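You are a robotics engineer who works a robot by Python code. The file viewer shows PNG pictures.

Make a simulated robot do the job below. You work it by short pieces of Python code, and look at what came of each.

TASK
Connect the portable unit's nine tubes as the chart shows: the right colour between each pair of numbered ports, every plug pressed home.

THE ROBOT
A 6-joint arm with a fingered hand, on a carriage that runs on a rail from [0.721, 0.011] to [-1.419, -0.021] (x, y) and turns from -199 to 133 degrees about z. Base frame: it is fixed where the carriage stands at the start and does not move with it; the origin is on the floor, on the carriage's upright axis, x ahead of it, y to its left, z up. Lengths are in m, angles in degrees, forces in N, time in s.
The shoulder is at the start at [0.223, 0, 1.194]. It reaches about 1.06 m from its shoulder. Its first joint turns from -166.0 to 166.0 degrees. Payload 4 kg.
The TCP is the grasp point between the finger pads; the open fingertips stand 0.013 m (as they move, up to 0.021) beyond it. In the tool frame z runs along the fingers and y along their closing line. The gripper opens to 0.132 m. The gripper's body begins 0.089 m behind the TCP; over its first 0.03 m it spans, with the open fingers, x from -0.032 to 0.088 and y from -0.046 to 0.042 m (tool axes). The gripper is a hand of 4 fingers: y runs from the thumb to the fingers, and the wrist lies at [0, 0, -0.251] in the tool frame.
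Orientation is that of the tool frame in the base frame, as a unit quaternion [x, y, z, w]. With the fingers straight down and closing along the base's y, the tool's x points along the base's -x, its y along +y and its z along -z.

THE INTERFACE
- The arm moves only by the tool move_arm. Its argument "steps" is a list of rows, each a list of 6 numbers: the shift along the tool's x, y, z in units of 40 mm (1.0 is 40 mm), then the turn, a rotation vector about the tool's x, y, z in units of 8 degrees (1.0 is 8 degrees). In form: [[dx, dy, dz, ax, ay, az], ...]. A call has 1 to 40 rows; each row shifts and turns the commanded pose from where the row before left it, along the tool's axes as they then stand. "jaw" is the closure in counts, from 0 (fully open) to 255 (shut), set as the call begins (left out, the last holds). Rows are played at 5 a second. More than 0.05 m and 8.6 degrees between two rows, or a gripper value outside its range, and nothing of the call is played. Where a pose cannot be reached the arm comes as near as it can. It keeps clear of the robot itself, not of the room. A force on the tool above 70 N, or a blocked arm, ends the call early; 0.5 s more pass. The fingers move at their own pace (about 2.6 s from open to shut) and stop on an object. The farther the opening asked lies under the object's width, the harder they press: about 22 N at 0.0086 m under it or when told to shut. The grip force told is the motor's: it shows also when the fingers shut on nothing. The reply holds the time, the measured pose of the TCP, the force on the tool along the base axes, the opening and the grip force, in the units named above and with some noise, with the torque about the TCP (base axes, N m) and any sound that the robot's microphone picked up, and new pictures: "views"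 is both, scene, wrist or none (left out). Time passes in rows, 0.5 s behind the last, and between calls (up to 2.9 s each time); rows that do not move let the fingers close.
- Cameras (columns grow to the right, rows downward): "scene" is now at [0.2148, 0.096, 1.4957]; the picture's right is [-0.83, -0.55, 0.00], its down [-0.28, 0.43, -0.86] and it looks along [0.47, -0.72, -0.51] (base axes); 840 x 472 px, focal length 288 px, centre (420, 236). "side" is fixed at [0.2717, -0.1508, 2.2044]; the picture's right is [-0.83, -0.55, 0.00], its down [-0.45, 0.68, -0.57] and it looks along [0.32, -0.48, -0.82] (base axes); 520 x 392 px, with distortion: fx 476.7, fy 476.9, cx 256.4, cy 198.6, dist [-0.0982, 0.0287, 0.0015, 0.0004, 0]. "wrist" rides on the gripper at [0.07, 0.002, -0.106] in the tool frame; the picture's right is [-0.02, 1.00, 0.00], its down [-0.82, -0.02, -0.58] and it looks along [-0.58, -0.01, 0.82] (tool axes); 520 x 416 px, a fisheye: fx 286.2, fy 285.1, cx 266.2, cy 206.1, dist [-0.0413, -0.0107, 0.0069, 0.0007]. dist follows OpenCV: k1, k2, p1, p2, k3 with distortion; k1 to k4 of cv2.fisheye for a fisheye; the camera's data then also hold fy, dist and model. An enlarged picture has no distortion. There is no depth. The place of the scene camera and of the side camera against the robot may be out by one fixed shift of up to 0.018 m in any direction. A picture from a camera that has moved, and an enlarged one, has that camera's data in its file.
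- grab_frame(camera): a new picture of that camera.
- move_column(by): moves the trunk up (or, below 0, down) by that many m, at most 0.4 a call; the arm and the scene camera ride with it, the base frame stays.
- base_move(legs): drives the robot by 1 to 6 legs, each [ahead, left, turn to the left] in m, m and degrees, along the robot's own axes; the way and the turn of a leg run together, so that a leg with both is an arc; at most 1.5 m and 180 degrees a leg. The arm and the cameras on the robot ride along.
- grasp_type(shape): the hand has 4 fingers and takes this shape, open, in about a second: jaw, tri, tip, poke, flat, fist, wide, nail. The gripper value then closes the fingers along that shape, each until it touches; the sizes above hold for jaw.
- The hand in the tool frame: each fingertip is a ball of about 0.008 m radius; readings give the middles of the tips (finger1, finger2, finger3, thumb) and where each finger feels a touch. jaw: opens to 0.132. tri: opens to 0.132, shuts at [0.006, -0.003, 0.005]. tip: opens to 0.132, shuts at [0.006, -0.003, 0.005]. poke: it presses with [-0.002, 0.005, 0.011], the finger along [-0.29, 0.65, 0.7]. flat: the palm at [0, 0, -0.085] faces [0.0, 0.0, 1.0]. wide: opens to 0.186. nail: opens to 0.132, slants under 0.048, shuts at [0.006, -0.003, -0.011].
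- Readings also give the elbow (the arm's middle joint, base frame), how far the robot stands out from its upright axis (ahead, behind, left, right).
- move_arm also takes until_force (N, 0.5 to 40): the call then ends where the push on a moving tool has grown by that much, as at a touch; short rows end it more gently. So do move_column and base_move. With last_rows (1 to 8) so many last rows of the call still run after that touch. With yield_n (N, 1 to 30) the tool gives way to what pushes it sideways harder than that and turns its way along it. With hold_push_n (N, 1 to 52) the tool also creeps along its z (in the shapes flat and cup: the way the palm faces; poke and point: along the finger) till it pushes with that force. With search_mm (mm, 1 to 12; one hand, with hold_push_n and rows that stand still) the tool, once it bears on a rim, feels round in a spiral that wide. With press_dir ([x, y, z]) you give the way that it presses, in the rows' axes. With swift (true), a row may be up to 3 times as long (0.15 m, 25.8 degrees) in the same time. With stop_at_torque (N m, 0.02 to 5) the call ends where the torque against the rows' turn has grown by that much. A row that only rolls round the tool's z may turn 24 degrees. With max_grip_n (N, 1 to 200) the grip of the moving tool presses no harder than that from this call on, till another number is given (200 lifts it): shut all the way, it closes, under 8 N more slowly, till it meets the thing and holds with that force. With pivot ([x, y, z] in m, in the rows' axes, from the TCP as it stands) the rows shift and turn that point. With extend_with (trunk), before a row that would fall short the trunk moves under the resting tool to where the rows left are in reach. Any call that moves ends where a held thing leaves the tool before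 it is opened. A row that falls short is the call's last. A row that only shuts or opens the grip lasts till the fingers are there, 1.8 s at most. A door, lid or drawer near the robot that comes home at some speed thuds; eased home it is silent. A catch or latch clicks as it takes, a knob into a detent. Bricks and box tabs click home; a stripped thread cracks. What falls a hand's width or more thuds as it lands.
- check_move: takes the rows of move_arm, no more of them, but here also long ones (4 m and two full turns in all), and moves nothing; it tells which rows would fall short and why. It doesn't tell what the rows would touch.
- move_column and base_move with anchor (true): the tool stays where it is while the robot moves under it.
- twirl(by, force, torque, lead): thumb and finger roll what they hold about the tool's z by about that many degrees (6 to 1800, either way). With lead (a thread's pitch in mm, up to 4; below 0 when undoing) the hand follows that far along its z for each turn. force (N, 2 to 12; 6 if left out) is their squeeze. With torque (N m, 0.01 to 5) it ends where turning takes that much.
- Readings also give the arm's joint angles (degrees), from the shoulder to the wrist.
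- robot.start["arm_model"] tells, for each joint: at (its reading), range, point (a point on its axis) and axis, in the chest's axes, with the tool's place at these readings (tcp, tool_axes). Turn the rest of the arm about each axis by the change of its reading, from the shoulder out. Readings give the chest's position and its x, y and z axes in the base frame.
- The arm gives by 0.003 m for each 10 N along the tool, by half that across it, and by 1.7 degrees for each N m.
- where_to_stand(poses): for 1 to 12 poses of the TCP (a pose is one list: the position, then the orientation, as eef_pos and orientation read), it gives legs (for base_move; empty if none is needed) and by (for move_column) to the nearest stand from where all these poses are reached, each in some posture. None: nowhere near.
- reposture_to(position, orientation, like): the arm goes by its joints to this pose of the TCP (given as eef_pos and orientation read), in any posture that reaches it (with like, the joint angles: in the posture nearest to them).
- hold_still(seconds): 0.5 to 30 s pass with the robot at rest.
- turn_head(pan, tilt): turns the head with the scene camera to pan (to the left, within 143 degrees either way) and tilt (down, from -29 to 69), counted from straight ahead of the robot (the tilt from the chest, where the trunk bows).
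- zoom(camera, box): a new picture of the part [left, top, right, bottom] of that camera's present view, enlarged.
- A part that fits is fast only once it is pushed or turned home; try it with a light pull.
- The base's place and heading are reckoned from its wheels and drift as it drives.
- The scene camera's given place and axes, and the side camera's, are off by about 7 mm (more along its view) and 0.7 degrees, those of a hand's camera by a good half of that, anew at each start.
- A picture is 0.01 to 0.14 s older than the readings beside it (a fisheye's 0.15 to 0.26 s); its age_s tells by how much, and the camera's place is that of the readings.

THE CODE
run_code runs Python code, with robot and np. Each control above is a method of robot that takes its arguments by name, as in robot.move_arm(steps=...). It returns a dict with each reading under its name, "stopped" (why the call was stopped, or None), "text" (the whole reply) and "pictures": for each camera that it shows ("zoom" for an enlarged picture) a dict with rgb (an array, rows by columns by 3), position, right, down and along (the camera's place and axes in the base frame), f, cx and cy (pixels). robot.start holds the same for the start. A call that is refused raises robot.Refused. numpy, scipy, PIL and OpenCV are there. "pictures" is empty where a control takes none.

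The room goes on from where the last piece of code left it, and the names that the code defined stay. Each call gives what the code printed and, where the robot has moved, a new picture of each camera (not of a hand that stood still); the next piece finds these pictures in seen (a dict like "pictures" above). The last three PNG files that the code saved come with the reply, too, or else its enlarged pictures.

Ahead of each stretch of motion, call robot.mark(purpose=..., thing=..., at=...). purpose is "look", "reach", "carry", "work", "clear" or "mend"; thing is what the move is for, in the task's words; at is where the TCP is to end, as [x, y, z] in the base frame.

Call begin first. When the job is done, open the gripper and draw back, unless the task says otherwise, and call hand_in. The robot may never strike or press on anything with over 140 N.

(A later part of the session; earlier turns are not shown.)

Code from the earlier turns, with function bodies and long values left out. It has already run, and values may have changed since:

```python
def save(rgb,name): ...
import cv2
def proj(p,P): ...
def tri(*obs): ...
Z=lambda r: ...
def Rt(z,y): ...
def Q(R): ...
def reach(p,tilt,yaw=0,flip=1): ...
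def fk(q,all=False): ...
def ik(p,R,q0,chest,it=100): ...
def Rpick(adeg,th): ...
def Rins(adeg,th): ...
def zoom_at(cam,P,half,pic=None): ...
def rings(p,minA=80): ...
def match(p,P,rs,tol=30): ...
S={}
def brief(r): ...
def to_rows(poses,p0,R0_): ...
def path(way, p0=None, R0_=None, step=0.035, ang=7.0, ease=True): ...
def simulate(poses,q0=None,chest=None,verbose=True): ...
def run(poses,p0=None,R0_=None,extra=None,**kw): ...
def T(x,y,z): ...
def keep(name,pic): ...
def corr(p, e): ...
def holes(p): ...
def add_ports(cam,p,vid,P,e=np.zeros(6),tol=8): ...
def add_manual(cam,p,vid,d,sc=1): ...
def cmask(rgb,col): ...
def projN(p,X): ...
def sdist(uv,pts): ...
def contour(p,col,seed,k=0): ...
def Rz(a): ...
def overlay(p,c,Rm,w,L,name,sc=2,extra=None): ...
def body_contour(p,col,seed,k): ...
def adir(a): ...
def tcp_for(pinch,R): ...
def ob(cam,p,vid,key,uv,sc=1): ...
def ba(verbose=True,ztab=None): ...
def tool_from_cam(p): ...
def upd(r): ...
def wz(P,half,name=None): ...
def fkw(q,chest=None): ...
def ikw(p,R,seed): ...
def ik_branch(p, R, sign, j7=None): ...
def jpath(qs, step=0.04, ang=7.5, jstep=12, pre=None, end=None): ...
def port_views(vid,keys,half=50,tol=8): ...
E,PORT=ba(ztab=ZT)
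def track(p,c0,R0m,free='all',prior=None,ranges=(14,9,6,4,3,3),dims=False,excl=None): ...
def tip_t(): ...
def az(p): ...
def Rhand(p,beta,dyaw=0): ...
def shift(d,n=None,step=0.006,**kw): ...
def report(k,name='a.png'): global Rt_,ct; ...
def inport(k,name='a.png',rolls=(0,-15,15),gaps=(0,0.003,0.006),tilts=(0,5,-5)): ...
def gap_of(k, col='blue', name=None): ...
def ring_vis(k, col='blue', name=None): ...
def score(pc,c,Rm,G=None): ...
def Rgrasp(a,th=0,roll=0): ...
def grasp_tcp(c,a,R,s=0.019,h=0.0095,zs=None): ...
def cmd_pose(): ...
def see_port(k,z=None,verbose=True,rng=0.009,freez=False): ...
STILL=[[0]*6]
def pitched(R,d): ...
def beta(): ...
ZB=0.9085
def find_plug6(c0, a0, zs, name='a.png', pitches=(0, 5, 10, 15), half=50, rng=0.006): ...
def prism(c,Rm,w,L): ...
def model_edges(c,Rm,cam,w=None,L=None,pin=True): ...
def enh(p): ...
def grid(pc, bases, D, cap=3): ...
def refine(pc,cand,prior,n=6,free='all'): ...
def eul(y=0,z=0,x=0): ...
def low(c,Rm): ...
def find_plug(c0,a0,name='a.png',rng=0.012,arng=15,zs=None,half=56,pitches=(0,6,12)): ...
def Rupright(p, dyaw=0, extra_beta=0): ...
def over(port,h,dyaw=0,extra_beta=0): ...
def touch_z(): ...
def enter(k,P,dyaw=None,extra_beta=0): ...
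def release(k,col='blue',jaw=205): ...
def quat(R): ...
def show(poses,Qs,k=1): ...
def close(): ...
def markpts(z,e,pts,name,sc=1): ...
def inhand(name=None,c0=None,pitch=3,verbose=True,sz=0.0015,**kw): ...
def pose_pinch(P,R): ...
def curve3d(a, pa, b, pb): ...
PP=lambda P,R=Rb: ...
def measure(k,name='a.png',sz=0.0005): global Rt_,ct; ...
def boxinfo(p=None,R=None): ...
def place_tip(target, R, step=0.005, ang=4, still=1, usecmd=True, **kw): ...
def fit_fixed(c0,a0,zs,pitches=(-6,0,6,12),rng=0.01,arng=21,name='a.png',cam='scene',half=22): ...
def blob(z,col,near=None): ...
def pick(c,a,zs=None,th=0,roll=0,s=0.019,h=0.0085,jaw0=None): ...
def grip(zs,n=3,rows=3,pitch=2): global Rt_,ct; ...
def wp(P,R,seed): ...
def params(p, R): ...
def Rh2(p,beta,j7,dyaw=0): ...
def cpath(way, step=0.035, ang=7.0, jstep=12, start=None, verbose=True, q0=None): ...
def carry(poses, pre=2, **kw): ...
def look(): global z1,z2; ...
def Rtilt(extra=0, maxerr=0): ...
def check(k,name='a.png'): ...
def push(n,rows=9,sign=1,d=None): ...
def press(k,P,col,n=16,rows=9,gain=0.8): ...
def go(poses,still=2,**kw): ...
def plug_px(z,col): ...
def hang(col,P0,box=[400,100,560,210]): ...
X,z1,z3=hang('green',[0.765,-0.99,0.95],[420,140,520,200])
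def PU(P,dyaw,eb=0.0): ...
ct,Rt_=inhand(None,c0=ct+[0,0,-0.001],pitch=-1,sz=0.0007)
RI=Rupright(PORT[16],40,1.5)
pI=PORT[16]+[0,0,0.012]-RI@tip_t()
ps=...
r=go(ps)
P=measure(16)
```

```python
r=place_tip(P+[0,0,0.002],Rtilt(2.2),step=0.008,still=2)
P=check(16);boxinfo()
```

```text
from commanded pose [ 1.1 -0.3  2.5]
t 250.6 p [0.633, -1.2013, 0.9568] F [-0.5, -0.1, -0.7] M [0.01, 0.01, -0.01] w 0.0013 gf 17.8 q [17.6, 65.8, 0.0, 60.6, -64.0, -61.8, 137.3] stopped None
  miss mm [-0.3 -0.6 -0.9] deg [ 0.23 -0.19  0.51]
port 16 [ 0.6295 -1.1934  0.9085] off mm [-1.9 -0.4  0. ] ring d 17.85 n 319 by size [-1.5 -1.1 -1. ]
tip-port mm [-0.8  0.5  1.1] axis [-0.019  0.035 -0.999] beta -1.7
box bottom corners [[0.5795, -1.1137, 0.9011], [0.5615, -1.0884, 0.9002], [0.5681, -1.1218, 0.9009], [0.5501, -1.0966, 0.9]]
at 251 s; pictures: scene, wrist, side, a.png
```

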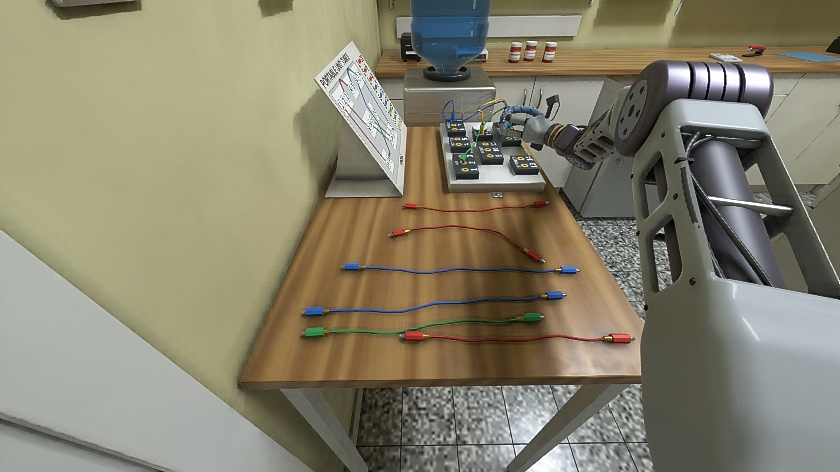

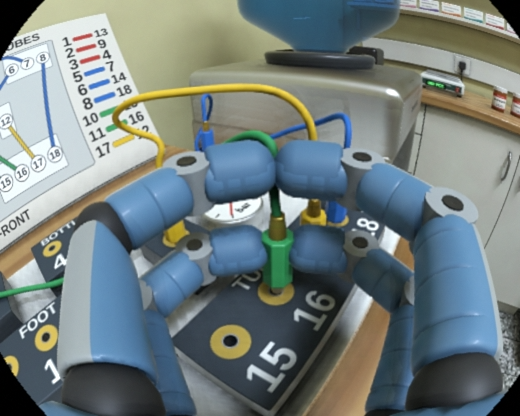

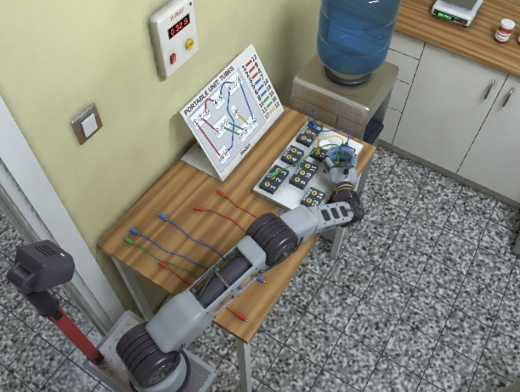

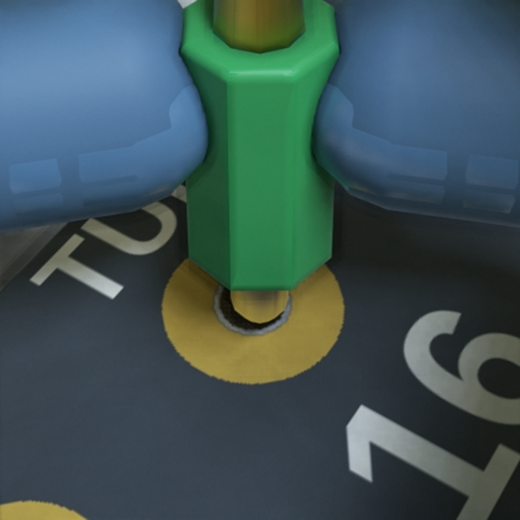

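```python
PORT[16]=np.array([0.630,-1.1932,ZB])
r=press(16,P,'green')
if r.get('heard')=='snap':
    release(16,'green',jaw=214)
    za=zoom_at('scene',[0.77,-1.02,0.915],22);save(za['rgb'],'b.png');zb=zoom_at('side',[0.77,-1.02,0.915],22);save(zb['rgb'],'c.png')
```

```text
t 253.0 p [0.6338, -1.2014, 0.9532] F [-0.2, 0.2, 15.7] M [0.22, 0.11, -0.01] w 0.0012 gf 17.3 q [17.6, 66.6, 0.0, 59.9, -63.8, -61.9, 136.9] stopped None
  mean [-0.1, 0.24, 14.5] heard None
tip-port mm [-0.5  0.7 -2.5] [None, [-0.018, 0.0068, -0.0117], [-0.0181, -0.0062, -0.0121], None]
at 253 s; pictures: scene, wrist, side, b.png
```

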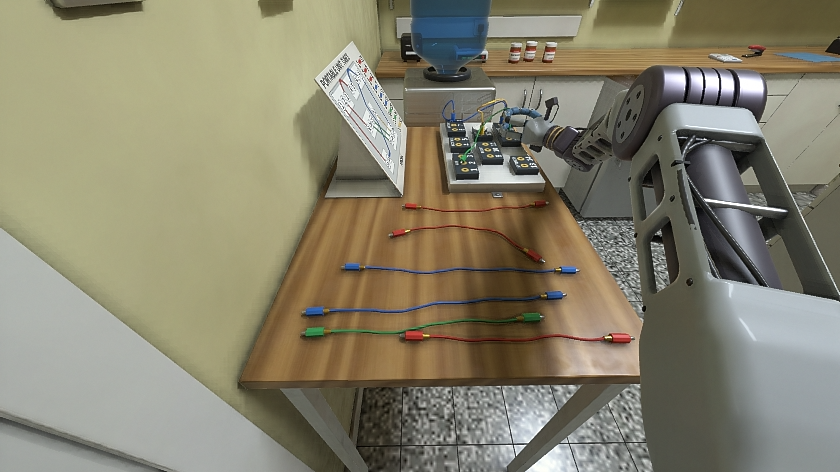

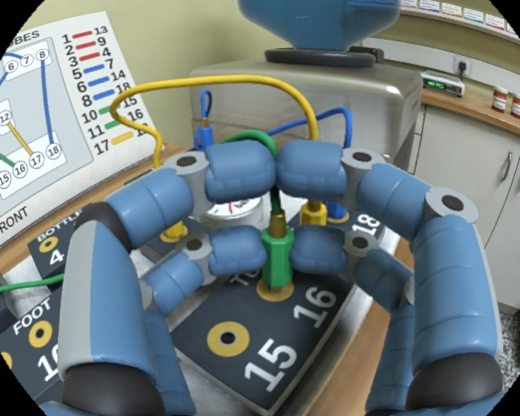

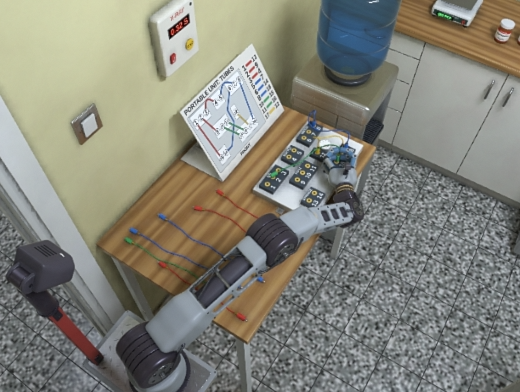

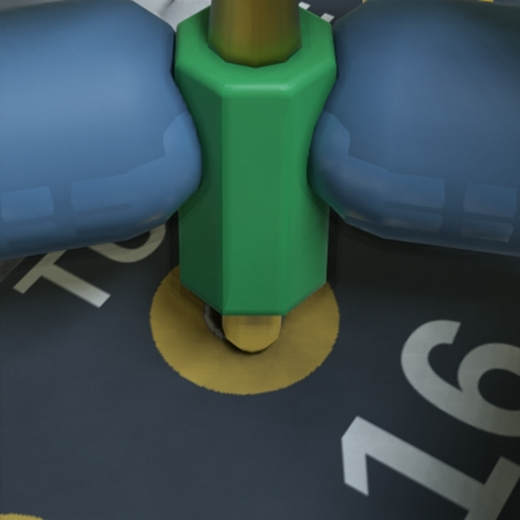

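```python
ct0,Rt0=ct.copy(),Rt_.copy()
for z0 in (-0.0101,-0.011,-0.012):
    c0=ct0+np.array([-0.72,0,0.72])/0.72*(z0-ct0[2])+[0.001,0,0]
    c_,R_=inhand('a.png' if z0==-0.011 else None,c0=c0,pitch=-4,sz=0.0001)
P=see_port(16);print('port in tool',S['R'].T@(P-S['p']),'fingertips',S['r']['fingertips'],'spring',S['p']-cmd_pose())
z=wz(PORT[16]+[0,0,0.004],24);save(z['rgb'],'b.png')
za=zoom_at('scene',PORT[16],14);save(za['rgb'],'c.png')
```

```text
in hand: centre [-0.0238 -0.0015 -0.0102] pitch -5.8 side -0.0 roll -0.9 tip [-0.0462 -0.0015 -0.0125] score 617 med 0.29
in hand: centre [-0.0229 -0.0014 -0.011 ] pitch -5.1 side 0.5 roll -7.3 tip [-0.0453 -0.0012 -0.0131] score 644 med 0.36
in hand: centre [-0.0221 -0.0015 -0.0119] pitch -2.8 side 0.3 roll -2.5 tip [-0.0446 -0.0014 -0.013 ] score 607 med 0.28
port 16 [ 0.6304 -1.1929  0.9085] off mm [0.4 0.3 0. ] ring d 18.03 n 314 by size [0.3 0.5 0.2]
port in tool [-0.0448 -0.0021 -0.0106] fingertips [[0.0175, 0.0068, -0.0095], [-0.0178, 0.0114, -0.0127], [-0.018, -0.0109, -0.0122], [0.0186, -0.0082, -0.0107]] spring [-0.0009 -0.0008  0.009 ]
at 253 s; pictures: scene, wrist, side, a.png, b.png, c.png
```

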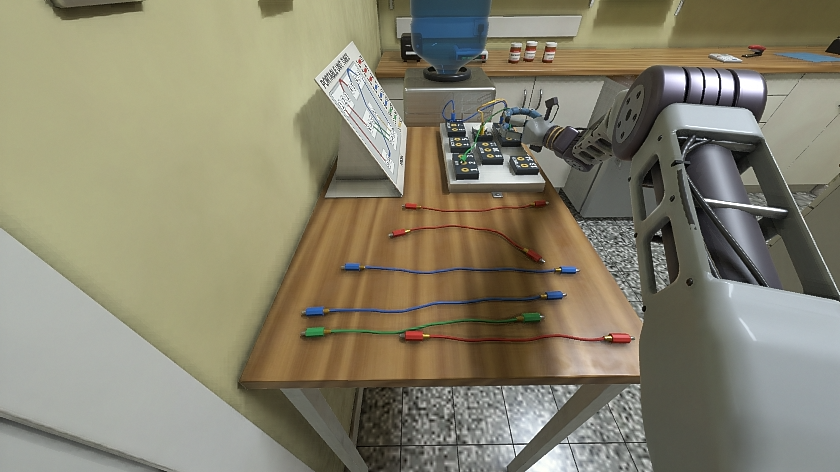

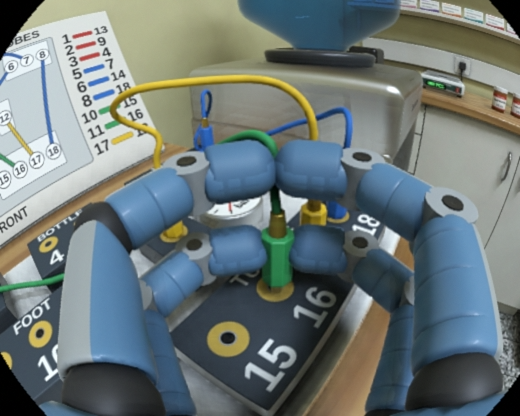

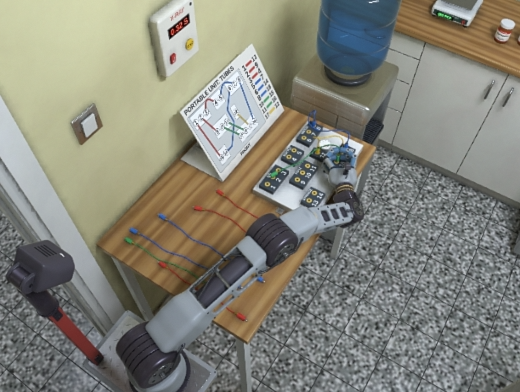

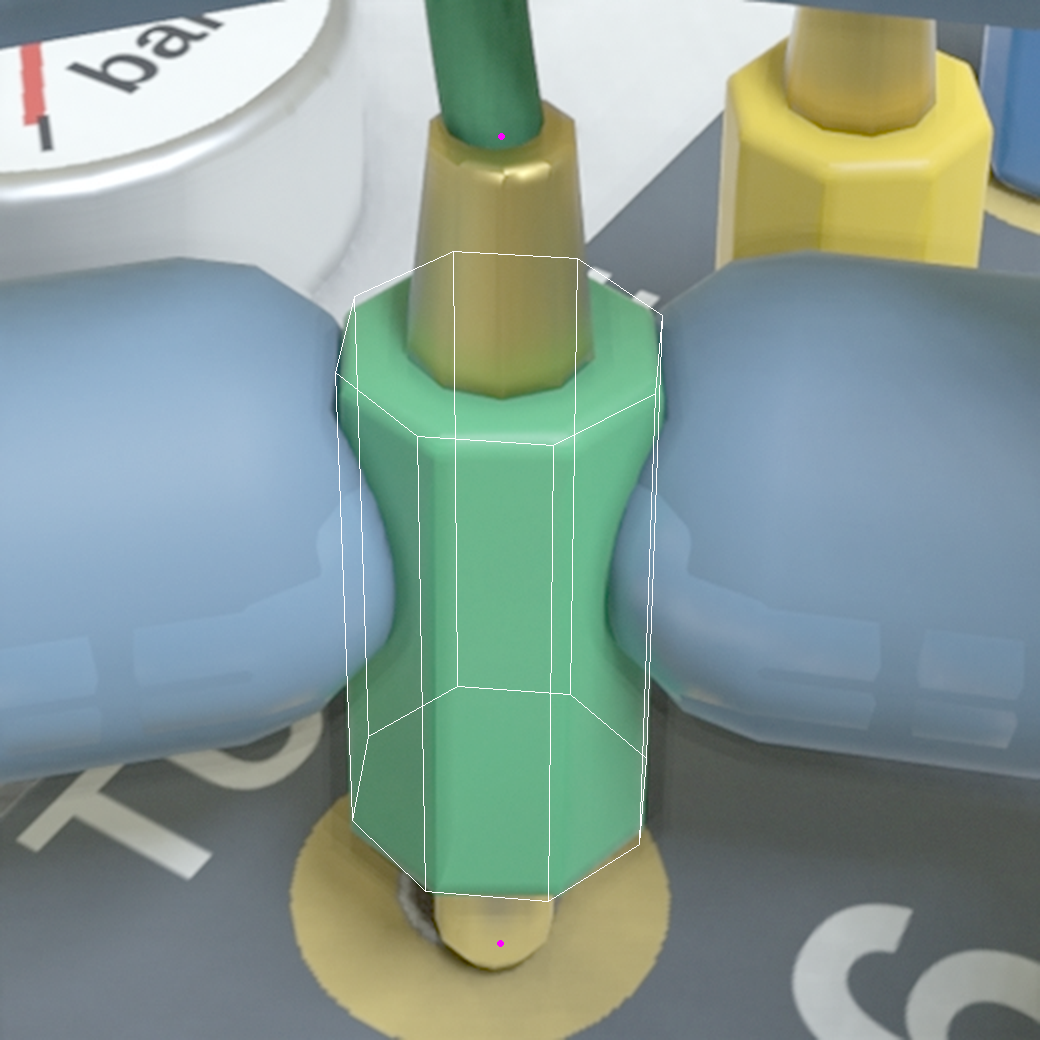

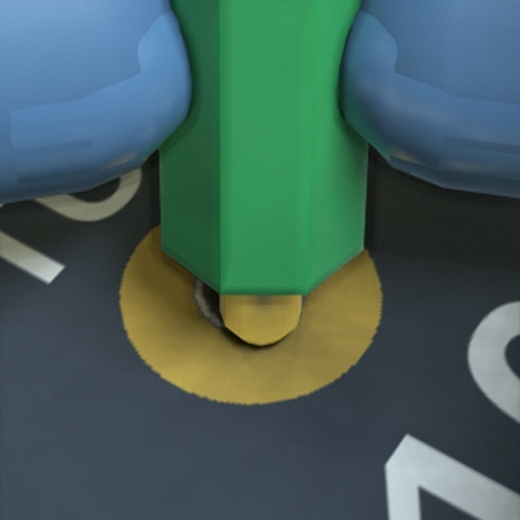

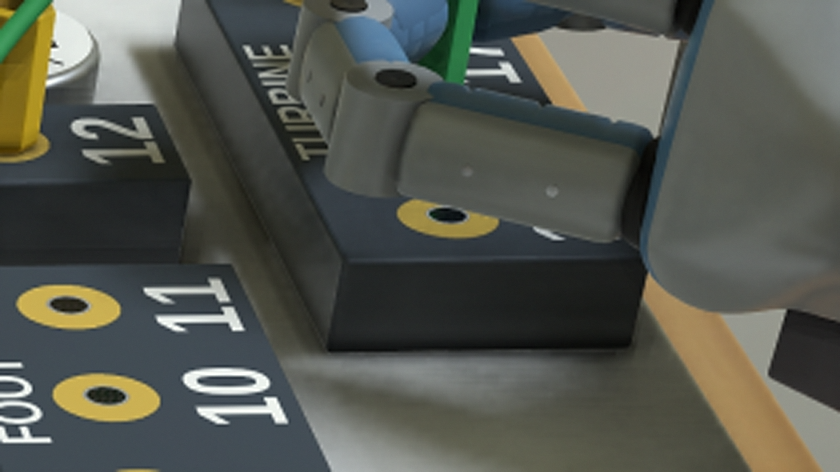

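```python
def finger_z():
    f=S['r']['fingertips'];return (f[1][2]+f[2][2])/2
ct,Rt_=inhand(None,c0=np.array([-0.0229,-0.0014,-0.0111]),pitch=-4.5,sz=0.0001)
robot.mark(purpose='mend',thing='green plug onto the hole of port 16',at=[float(v) for v in S['p']])
R=Rtilt(2.0);t=tip_t();cp=cmd_pose()
p1=S['p']+[0,0,0.0018];p2=P+[0,0,0.0012]-R@t
r=run([(p1,S['R']),(p2,R)],p0=cp,extra=STILL*2)
ct,Rt_=inhand(None,c0=ct,pitch=-4.5,sz=0.0001);P=check(16)
```

```text
in hand: centre [-0.0228 -0.0014 -0.0112] pitch -5.0 side 0.5 roll -6.8 tip [-0.0452 -0.0012 -0.0131] score 641 med 0.37
t 254.0 p [0.6353, -1.203, 0.9562] F [-0.1, 0.0, -0.6] M [-0.03, -0.01, 0.01] w 0.0013 gf 18.3 q [17.5, 66.6, 0.0, 60.0, -62.9, -62.6, 136.3] stopped None
  miss mm [-1.8 -0.7 -0.3] deg [ 0.17  0.   -0.03]
in hand: centre [-0.0236 -0.0015 -0.0111] pitch -3.2 side 0.6 roll -0.3 tip [-0.0461 -0.0012 -0.0124] score 617 med 0.15
port 16 [ 0.6288 -1.193   0.9085] off mm [-1.2  0.2  0. ] ring d 17.87 n 335 by size [-0.8 -0.3 -0.8]
tip-port mm [ 0.2 -1.1  0.1] axis [-0.004  0.004 -1.   ] beta -2.9
at 257 s; pictures: scene, wrist, side, a.png
```

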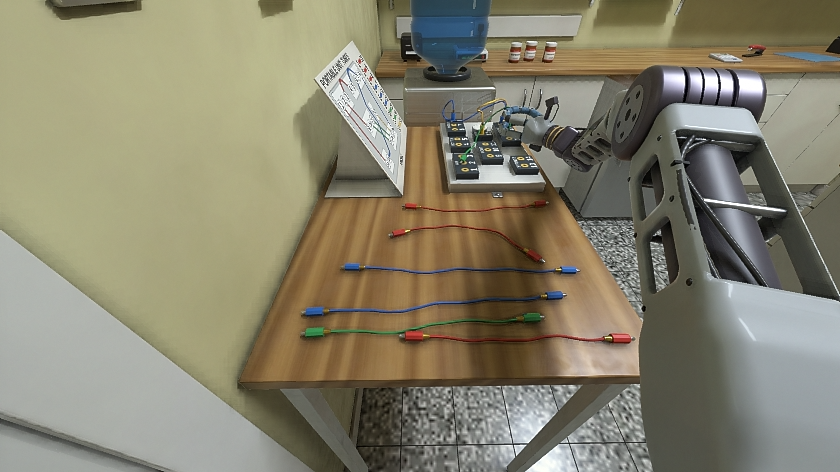

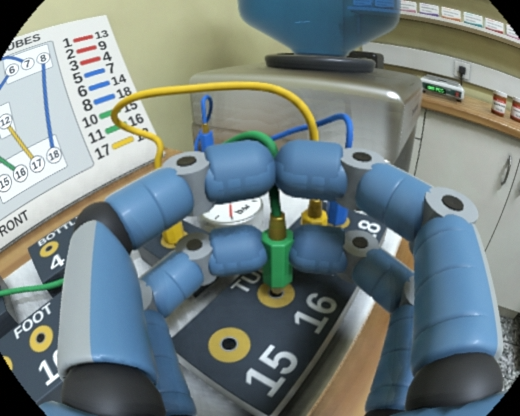

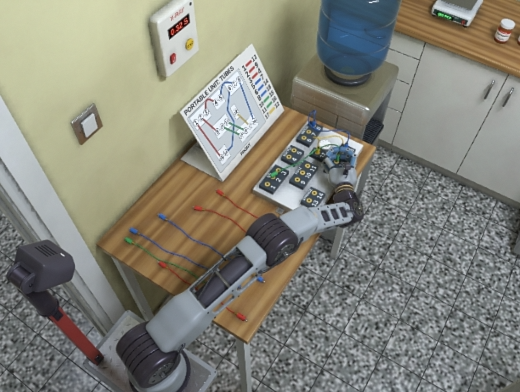

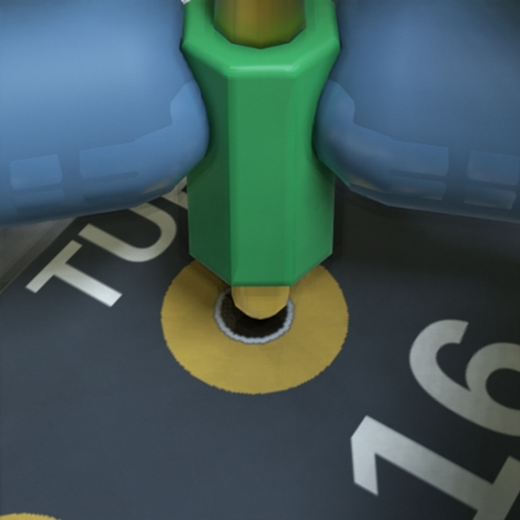

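```python
r=press(16,P,'green',gain=0.5)
if r.get('heard')=='snap':
    release(16,'green',jaw=214)
    za=zoom_at('scene',[0.77,-1.02,0.915],22);save(za['rgb'],'b.png');zb=zoom_at('side',[0.77,-1.02,0.915],22);save(zb['rgb'],'c.png')
```

```text
t 259.2 p [0.6357, -1.2021, 0.9444] F [0.5, -0.3, 14.3] M [0.17, 0.03, -0.03] w 0.0012 gf 18.5 q [17.5, 68.0, 0.0, 59.4, -62.4, -63.1, 135.3] stopped None
  mean [0.77, 0.35, 10.06] heard snap
tip-port mm [  0.8  -1.  -11.8] [None, [-0.0181, 0.0072, -0.012], [-0.0184, -0.006, -0.0125], None]
spring mm [-0.4 -0.9  8.1]
t 259.7 p [0.6351, -1.2019, 0.945] F [3.2, 1.3, 5.2] M [0.04, -0.04, -0.05] w 0.0012 gf 17.9 q [17.5, 67.7, 0.0, 59.5, -62.6, -63.0, 135.7] stopped None
  moved mm [1.1 1.2 0.7] asked [-0.2 -0.5  6.6]
t 261.5 p [0.6347, -1.2019, 0.945] F [0.0, -0.4, -0.5] M [-0.01, 0.01, -0.01] w 0.0221 gf 0.1 q [17.5, 67.7, 0.0, 59.6, -62.6, -62.9, 135.6] stopped None
heard None
ring showing mm 3.3 [3.2 3.3 3.3 3.3 3.  3.6 4.2]
at 262 s; pictures: scene, wrist, side, a.png, b.png, c.png
```

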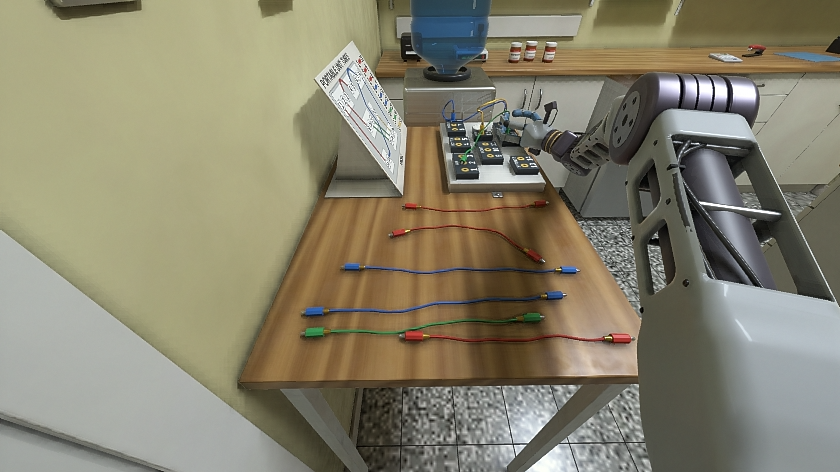

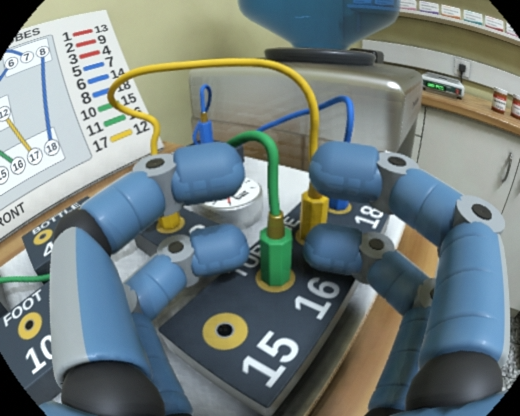

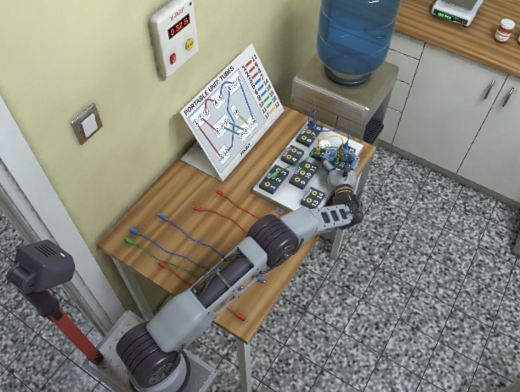

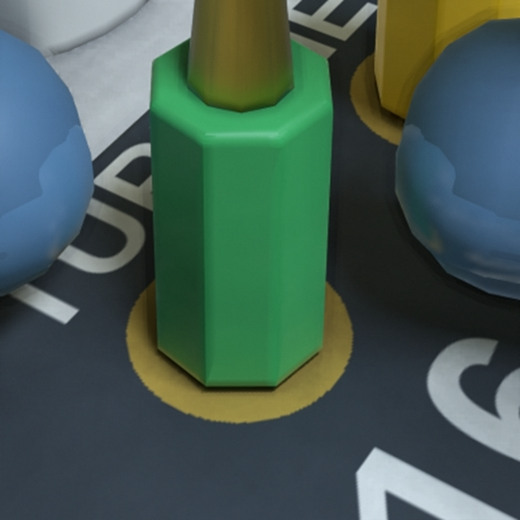

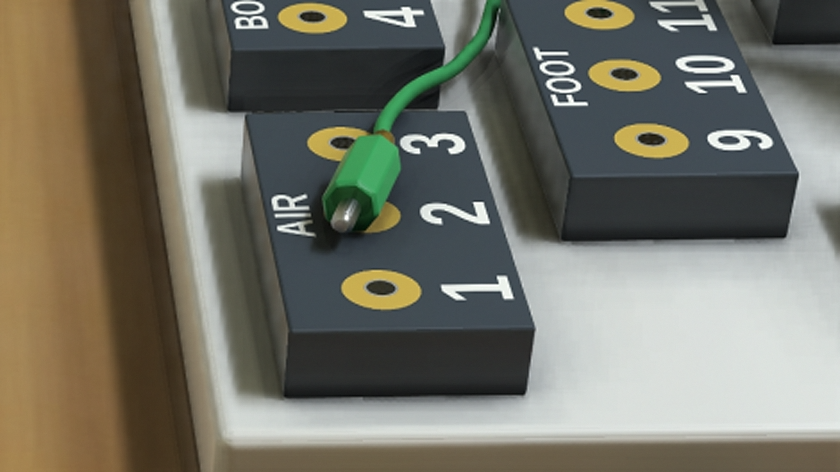

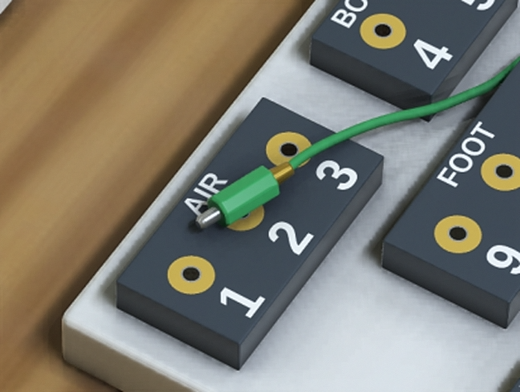

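```python
a=corr(za,E['scene']);b=corr(zb,E['side'])
cB,res=tri((a,362,178),(b,243,196));tB_,_=tri((a,339,226),(b,196,224));sB,_=tri((a,386,132),(b,291,170));print(cB,res,tB_,sB)
aB=np.degrees(np.arctan2(*(tB_-sB)[1::-1]));print(aB)
cB[2]=ZB+0.0065
Rg=Rgrasp(aB,1.5);pg=grasp_tcp(cB,aB,Rg,zs=ZB,h=0.008);print(pg,params(pg,Rg))
poses,Qs=cpath([(T(0.016,0,-0.04),S['R']),([0.63,-1.11,1.01],12,90,18),([0.69,-1.07,1.025],28,94,0),([0.755,-1.045,0.995],64,106,0),(pg+[0,0,0.038],Rg)],step=0.04,ang=7.5)
show(poses,Qs)
```

```text
[ 0.7792 -1.0127  0.9176] [0.0007, 0.0007] [ 0.7869 -0.9916  0.9166] [ 0.7709 -1.0337  0.9185]
69.1301149298125
[ 0.7692 -1.0348  0.905 ] (np.float64(91.34511695797374), np.float64(116.26246614906778), 0)
n 19 ok True err 0.0 
 min [ -5.  28.  46. -63. -66.  94.] max [ 20.  68. 103.   1.  81. 136.] maxstep [ 4.  8. 12. 15. 11.  9.] end [ -5.  54.  46.   1.  81. 116.]
[ 0.627 -1.193  0.947] b -3 [ 18.  67.  62. -63. -64. 135.]
[ 0.611 -1.172  0.956] b -3 [ 20.  64.  67. -63. -66. 133.]
[ 0.613 -1.146  0.976] b -0 [ 20.  56.  79. -60. -63. 128.]
[ 0.618 -1.133  0.99 ] b 3 [ 18.  49.  87. -54. -57. 124.]
[ 0.623 -1.122  1.001] b 8 [ 16.  44.  93. -47. -49. 121.]
[ 0.63 -1.11  1.01] b 12 [ 13.  39.  98. -40. -41. 117.]
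[ 0.644 -1.096  1.017] b 16 [  9.  35. 101. -30. -32. 111.]
[ 0.664 -1.083  1.022] b 21 [  5.  31. 103. -15. -24. 103.]
[ 0.688 -1.071  1.025] b 27 [  2.  29. 102.  -0. -14.  94.]
[ 0.706 -1.063  1.023] b 34 [ 0. 28. 99. -0. -3. 96.]
[ 0.722 -1.057  1.018] b 42 [-1. 28. 95.  0.  8. 98.]
[ 0.735 -1.053  1.012] b 49 [ -2.  29.  90.   0.  19. 101.]
[ 0.746 -1.049  1.004] b 56 [ -3.  32.  85.   0.  29. 103.]
[ 0.754 -1.045  0.996] b 63 [ -4.  35.  79.   0.  40. 106.]
[ 0.76  -1.042  0.986] b 70 [ -4.  38.  72.   0.  50. 108.]
[ 0.765 -1.039  0.974] b 77 [ -4.  43.  64.   0.  61. 111.]
[ 0.768 -1.037  0.959] b 84 [ -4.  48.  56.   0.  71. 113.]
[ 0.769 -1.035  0.948] b 89 [ -5.  52.  49.   1.  78. 115.]
[ 0.769 -1.035  0.943] b 88 [ -5.  54.  46.   1.  81. 116.]
at 262 s; pictures: none, as the robot has not moved
```

```python
robot.mark(purpose='reach',thing='green tube for 11-16, second plug',at=[float(v) for v in pg])
r=go(poses,jaw=214)
cB,aB=find_plug(cB,aB,'a.png',rng=0.008,arng=9,zs=ZB,pitches=(0,5,10))
```

```text
from commanded pose [-0.4 -0.2 -2.6]
t 265.8 p [0.7705, -1.0358, 0.9416] F [-0.6, 0.1, -0.3] M [0.04, 0.02, 0.03] w 0.0221 gf 0.0 q [-4.5, 54.6, 0.0, 45.1, 0.8, 81.5, 116.3] stopped None
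  miss mm [ 0.4 -1.4 -1.5] deg [-0.13 -0.14 -0.45]
plug at [ 0.7813 -1.0149  0.9158] a 71.6 pin down -0.8 score 579 med 0.28 in tool [-0.0234 -0.0031  0.0264]
at 266 s; pictures: scene, wrist, side, a.png
```

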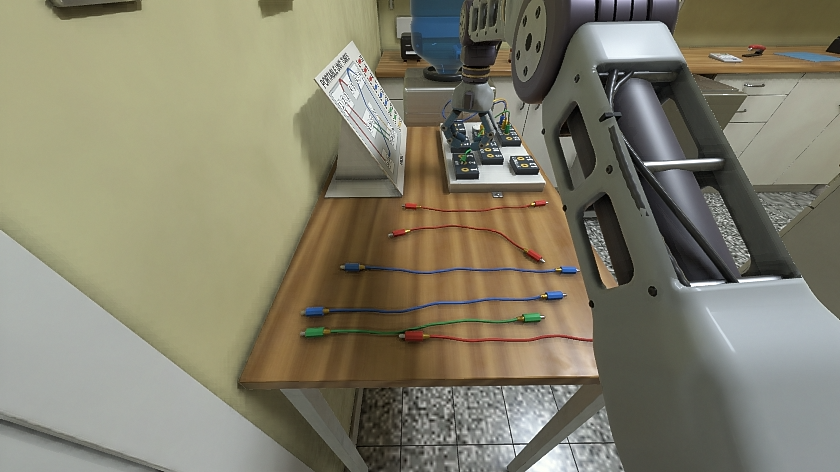

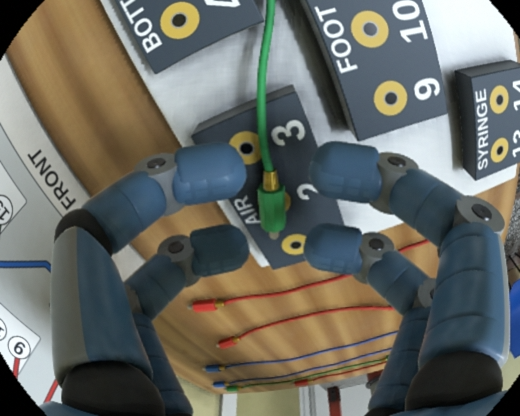

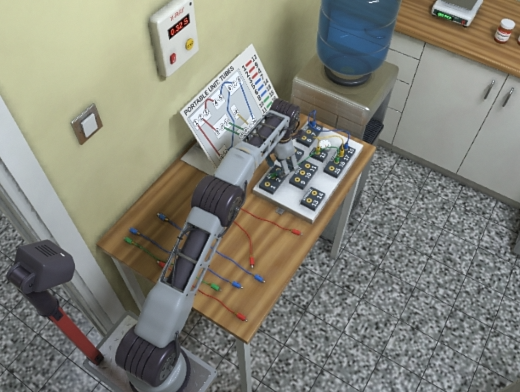

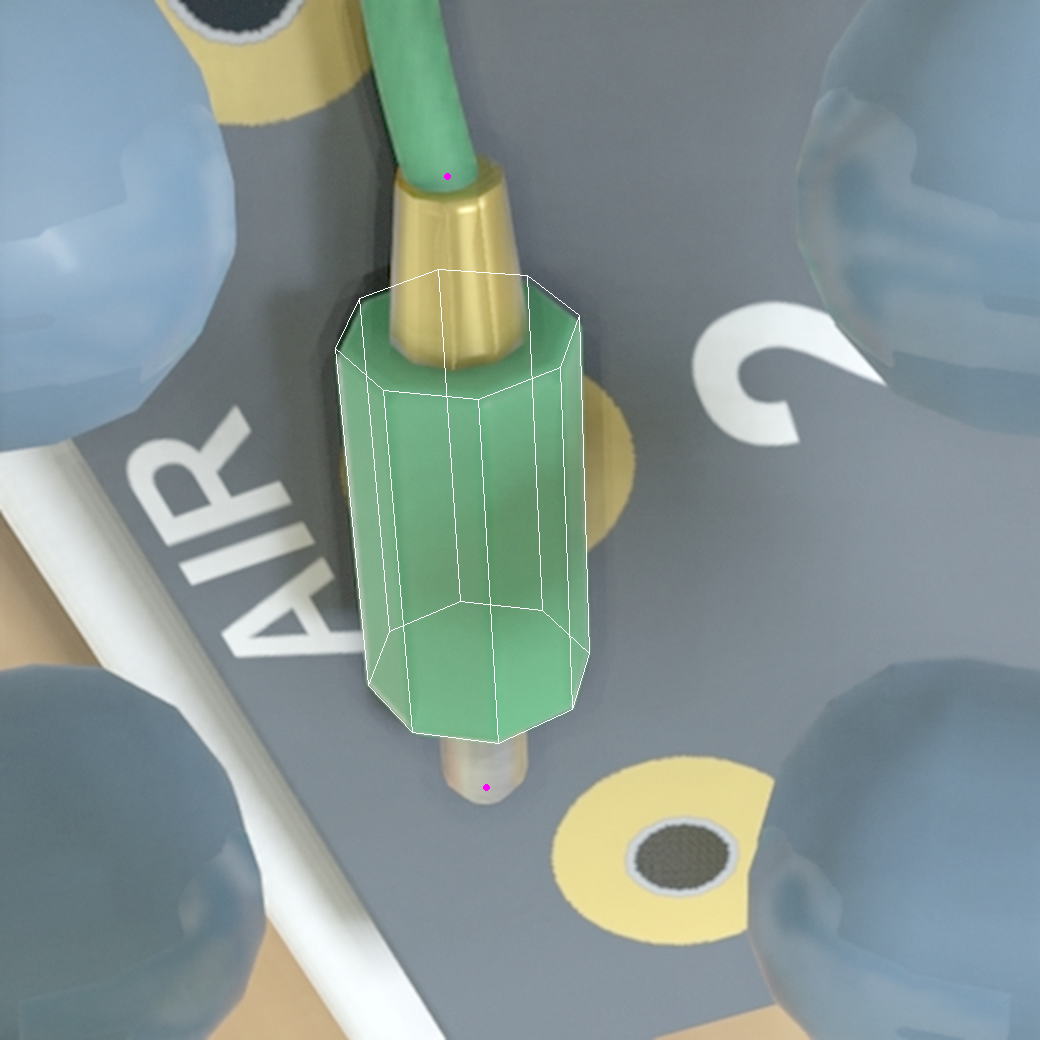

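```python
r=pick(cB,aB,zs=ZB,th=1.5,h=0.0085)
grip(ZB,n=3,rows=2,pitch=0)
```

```text
t 266.9 p [0.7716, -1.0371, 0.9053] F [-0.3, -0.4, 0.1] M [0.01, 0.0, 0.0] w 0.0221 gf 0.0 q [-4.8, 56.1, 0.0, 47.6, 0.2, 77.9, 113.6] stopped None
  miss mm [0.1 0.6 0.1] deg [0.14 0.43 0.31]
pinch height 0.0086 plug in tool [-0.0238 -0.0016 -0.0095] None
t 267.6 p [0.771, -1.0373, 0.9047] F [-0.1, 0.0, 3.5] M [-0.05, 0.03, -0.01] w 0.0225 gf 0.0 q [-4.8, 56.1, 0.0, 47.8, 0.2, 77.5, 113.6] stopped None
pinch height 0.009 [[0.0225, 0.0152, -0.0032], None, None, [0.019, -0.0182, -0.0032]]
t 269.1 p [0.7726, -1.0365, 0.9072] F [-0.6, 0.7, 2.0] M [-0.03, 0.0, -0.05] w 0.0047 gf 4.7 q [-4.8, 56.0, 0.0, 47.8, 0.1, 77.6, 113.6] stopped None
pinch height 0.01 [[0.0184, 0.0063, -0.0099], [-0.0183, 0.014, -0.0112], [-0.0182, -0.0137, -0.0114], [0.0196, -0.0096, -0.0101]] [[0.0191, 0.0066, -0.0024], None, None, [0.019, -0.0096, -0.0024]]
in hand: centre [-0.0242 -0.0015 -0.0106] pitch -1.3 side -1.5 roll -7.2 tip [-0.0467 -0.0021 -0.0111] score 674 med 0.16
touch z None
at 269 s; pictures: scene, wrist, side, a.png
```

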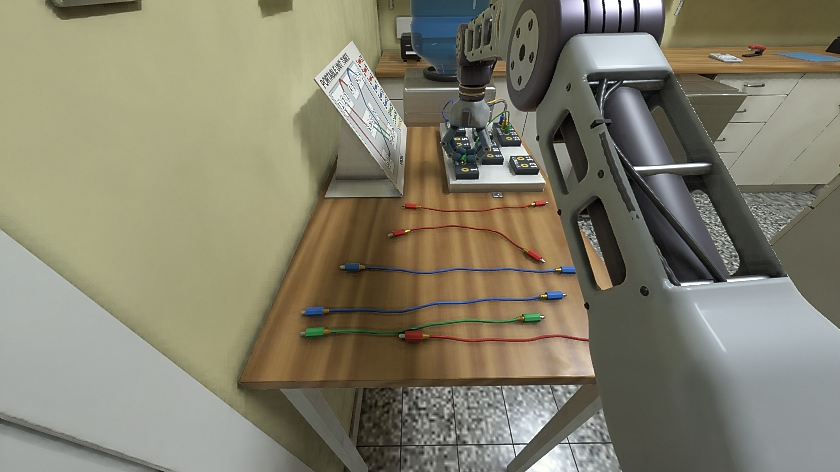

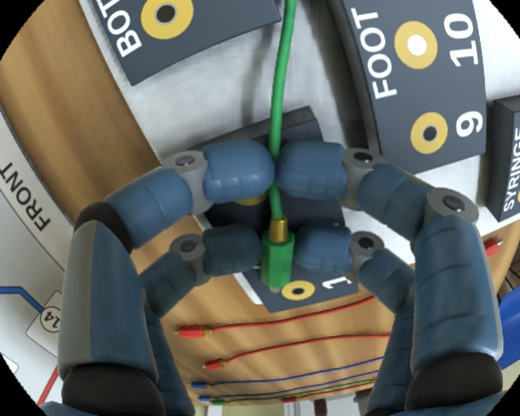

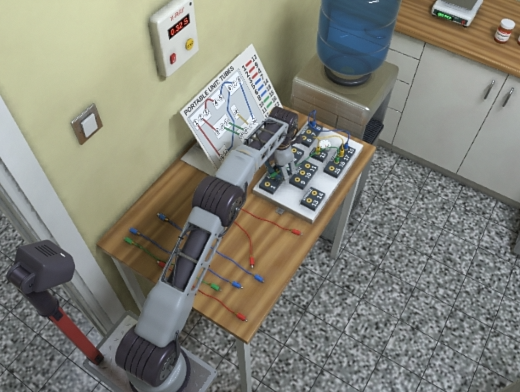

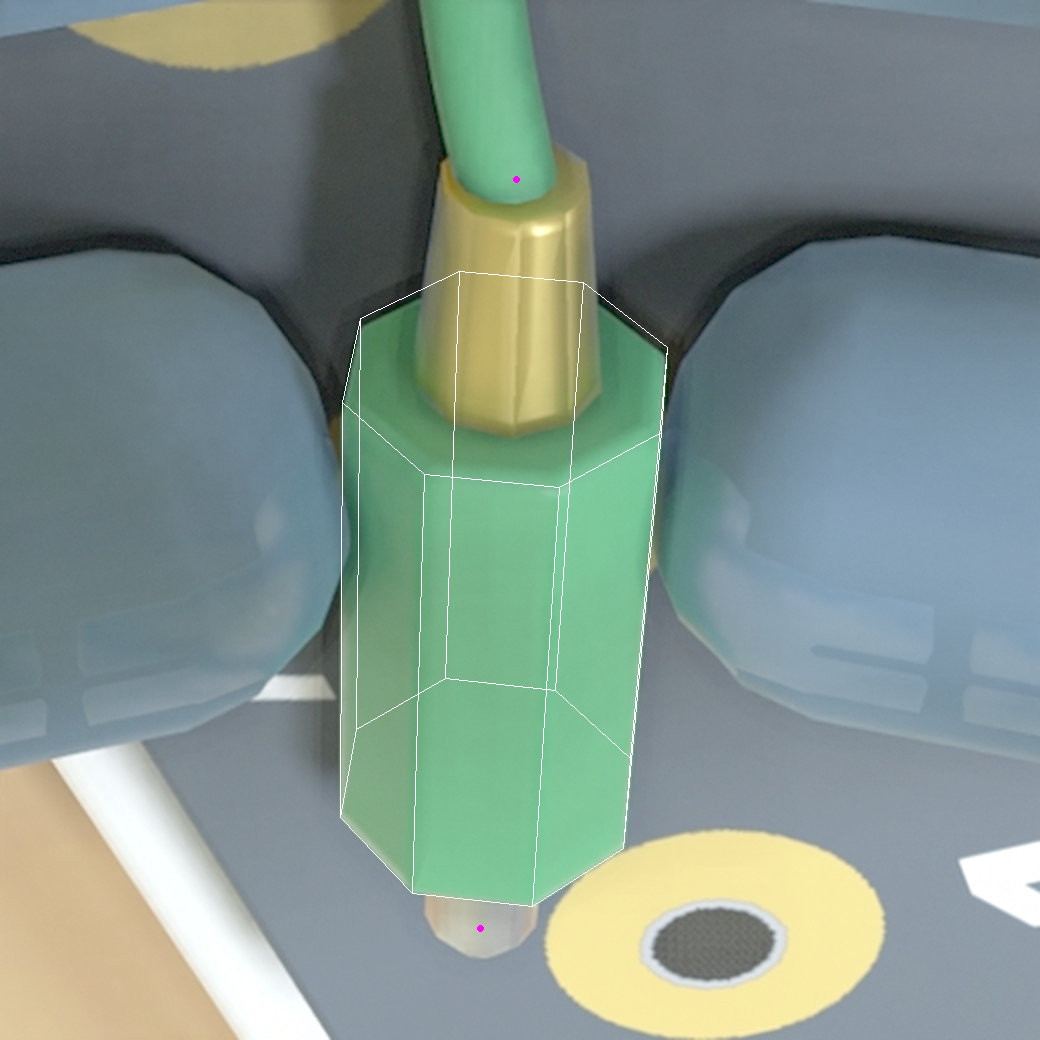

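```python
r=upd(robot.move_arm(steps=STILL*2,jaw=255,max_grip_n=18));brief(r);print(r['fingertips'],r.get('touch'))
ct,Rt_=inhand('a.png',c0=ct,pitch=-1);print('finger z',finger_z(),'touch z',touch_z())
```

```text
t 270.0 p [0.7712, -1.0368, 0.9054] F [0.1, 0.2, 2.1] M [-0.08, 0.03, 0.05] w 0.0033 gf 17.9 q [-4.8, 56.1, 0.0, 47.7, 0.2, 77.6, 113.6] stopped None
[[0.0177, 0.0053, -0.0114], [-0.0173, 0.0122, -0.0125], [-0.0176, -0.0107, -0.0131], [0.0191, -0.0073, -0.0109]] [[0.0187, 0.0056, -0.0035], [-0.0181, 0.0069, -0.0118], [-0.0175, -0.0058, -0.0124], [0.0192, -0.0085, -0.0032]]
in hand: centre [-0.0261 -0.0013 -0.0104] pitch -2.3 side -0.4 roll -2.4 tip [-0.0485 -0.0015 -0.0113] score 636 med 0.21
finger z -0.0128 touch z -0.01147
at 270 s; pictures: scene, wrist, side, a.png
```

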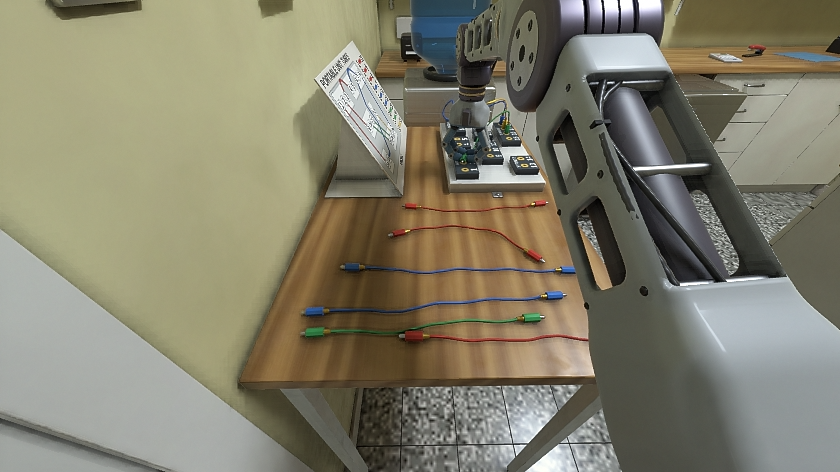

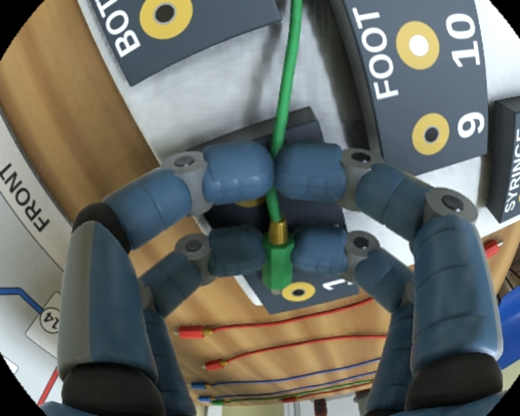

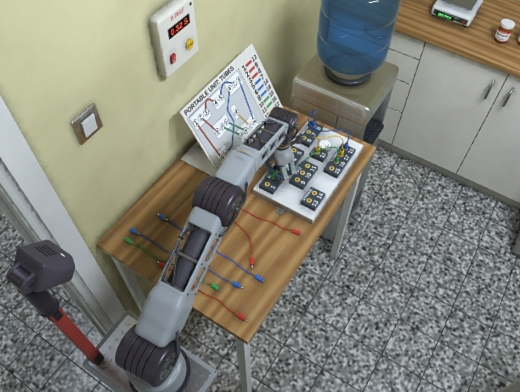

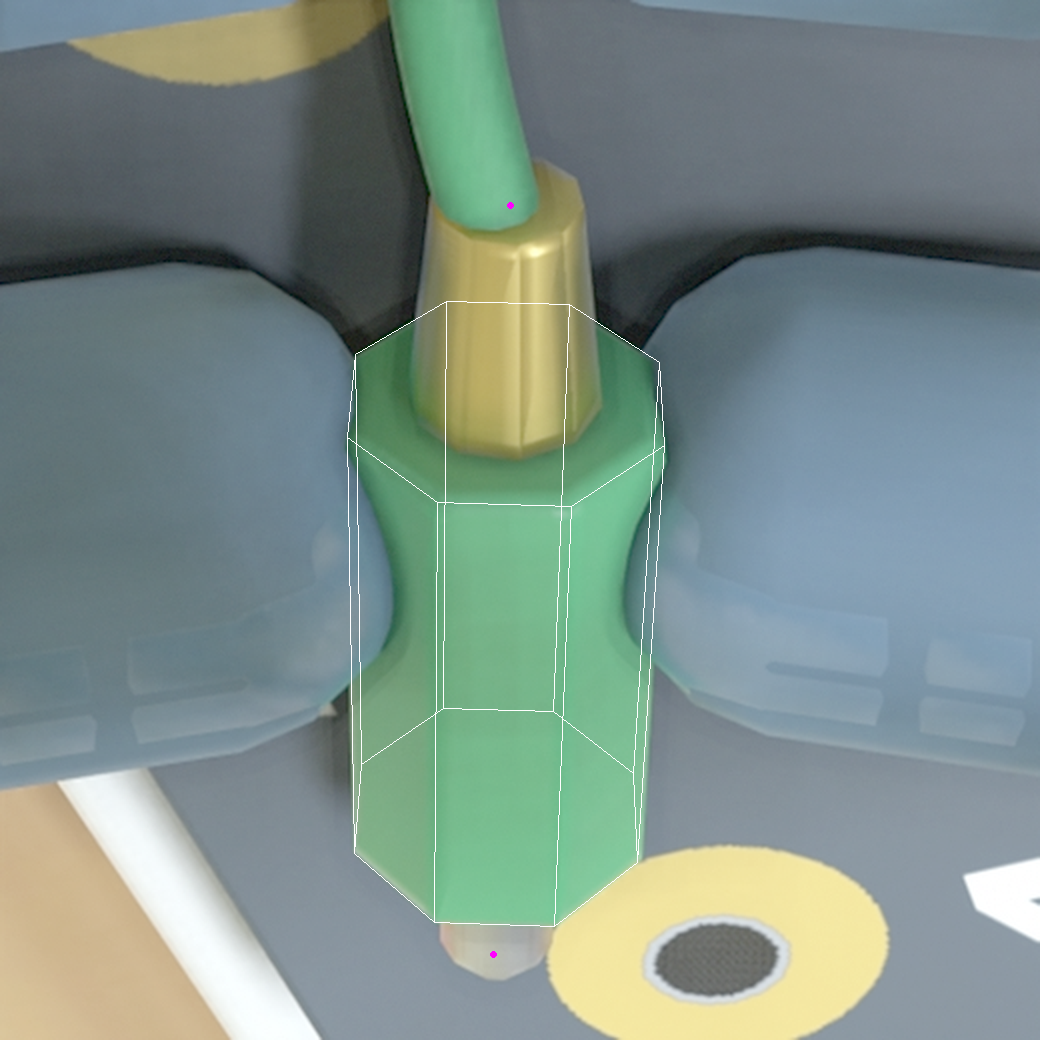

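```python
RI=Rupright(PORT[11],1,2.0);pI=PORT[11]+[0,0,0.012]-RI@tip_t()
poses,Qs=cpath([(S['p']+[-0.002,-0.001,0.02],pitched(S['R'],-2)),([0.75,-1.055,1.01],58,105,0),([0.715,-1.10,1.07],18,92,0),(pI+[0,-0.004,0.07],RI),(pI+[0,0,0.018],RI)],step=0.03)
show(poses,Qs,2)
robot.mark(purpose='carry',thing='green tube, second plug to port 11',at=[float(v) for v in pI])
r=carry(poses,pre=0)
def measure(k,name='a.png',off=0.0013):
    global ct,Rt_
    pit=np.degrees(np.arctan2(Rt_[2,0],-Rt_[0,0]));tz=touch_z();fz=finger_z()
    z0=fz+off+0.006*np.sin(np.radians(pit))*0
    if tz is not None:z0=0.5*z0+0.5*(tz+0.0010)
    print('finger z',round(fz,4),'touch z',tz and round(tz,4),'prior',round(z0,4))
    c0=ct+np.array([-1,0,1.])*(z0-ct[2])
    ct,Rt_=inhand(name,c0=c0,pitch=pit,sz=0.00015)
    P=see_port(k);print('tip-port mm',((T(*tip_t())-P)*1000).round(1),'axis',(S['R']@Rt_[:,0]).round(3),'beta',beta().round(1));return P
P=measure(11);look()
```

```text
n 18 ok True err 0.0 
 min [ -5.  28.  47.  -2. -55.  91.] max [  1.  56. 100.   0.  78. 114.] maxstep [ 1.  6.  8.  1. 11.  2.] end [  1.  46.  99.  -2. -55.  91.]
[ 0.772 -1.039  0.915] b 89 [ -5.  56.  47.  -0.  78. 114.]
[ 0.765 -1.043  0.96 ] b 81 [ -5.  47.  58.  -1.  66. 112.]
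[ 0.757 -1.049  0.991] b 68 [ -4.  38.  72.  -0.  48. 108.]
[ 0.747 -1.058  1.017] b 54 [ -3.  32.  84.   0.  29. 104.]
[ 0.735 -1.07   1.044] b 41 [-2. 28. 91.  0. 12. 99.]
[ 0.723 -1.086  1.065] b 28 [-1. 28. 97. -0. -7. 94.]
[ 0.712 -1.106  1.069] b 14 [ -0.  31. 100.  -0. -27.  92.]
[ 0.704 -1.134  1.046] b 0 [  1.  40.  98.  -2. -48.  91.]
[ 0.704 -1.134  0.996] b -0 [  1.  45.  99.  -2. -54.  91.]
cmd-meas mm [-1.   1.4 -2.1]
t 274.1 p [0.7016, -1.13, 0.9861] F [-0.2, 0.7, -0.7] M [-0.05, 0.0, 0.02] w 0.0028 gf 17.8 q [1.0, 46.0, 0.0, 99.1, -1.9, -55.6, 90.9] stopped None
  miss mm [-1.   2.  -0.8] touch [None, [-0.0178, 0.0071, -0.0121], [-0.0177, -0.0058, -0.0129], None] heard None
finger z -0.0128 touch z -0.0122 prior -0.0114
in hand: centre [-0.0254 -0.0012 -0.0113] pitch -2.6 side -0.2 roll -1.1 tip [-0.0478 -0.0013 -0.0123] score 619 med 0.29
port 11 [ 0.7064 -1.1193  0.9085] off mm [1.9 1.8 0. ] ring d 18.05 n 376 by size [1.9 2.  0.4]
tip-port mm [-2.8  1.1 29.8] axis [ 0.001  0.038 -0.999] beta -0.4
at 278 s; pictures: scene, wrist, side, a.png, b.png, c.png
```

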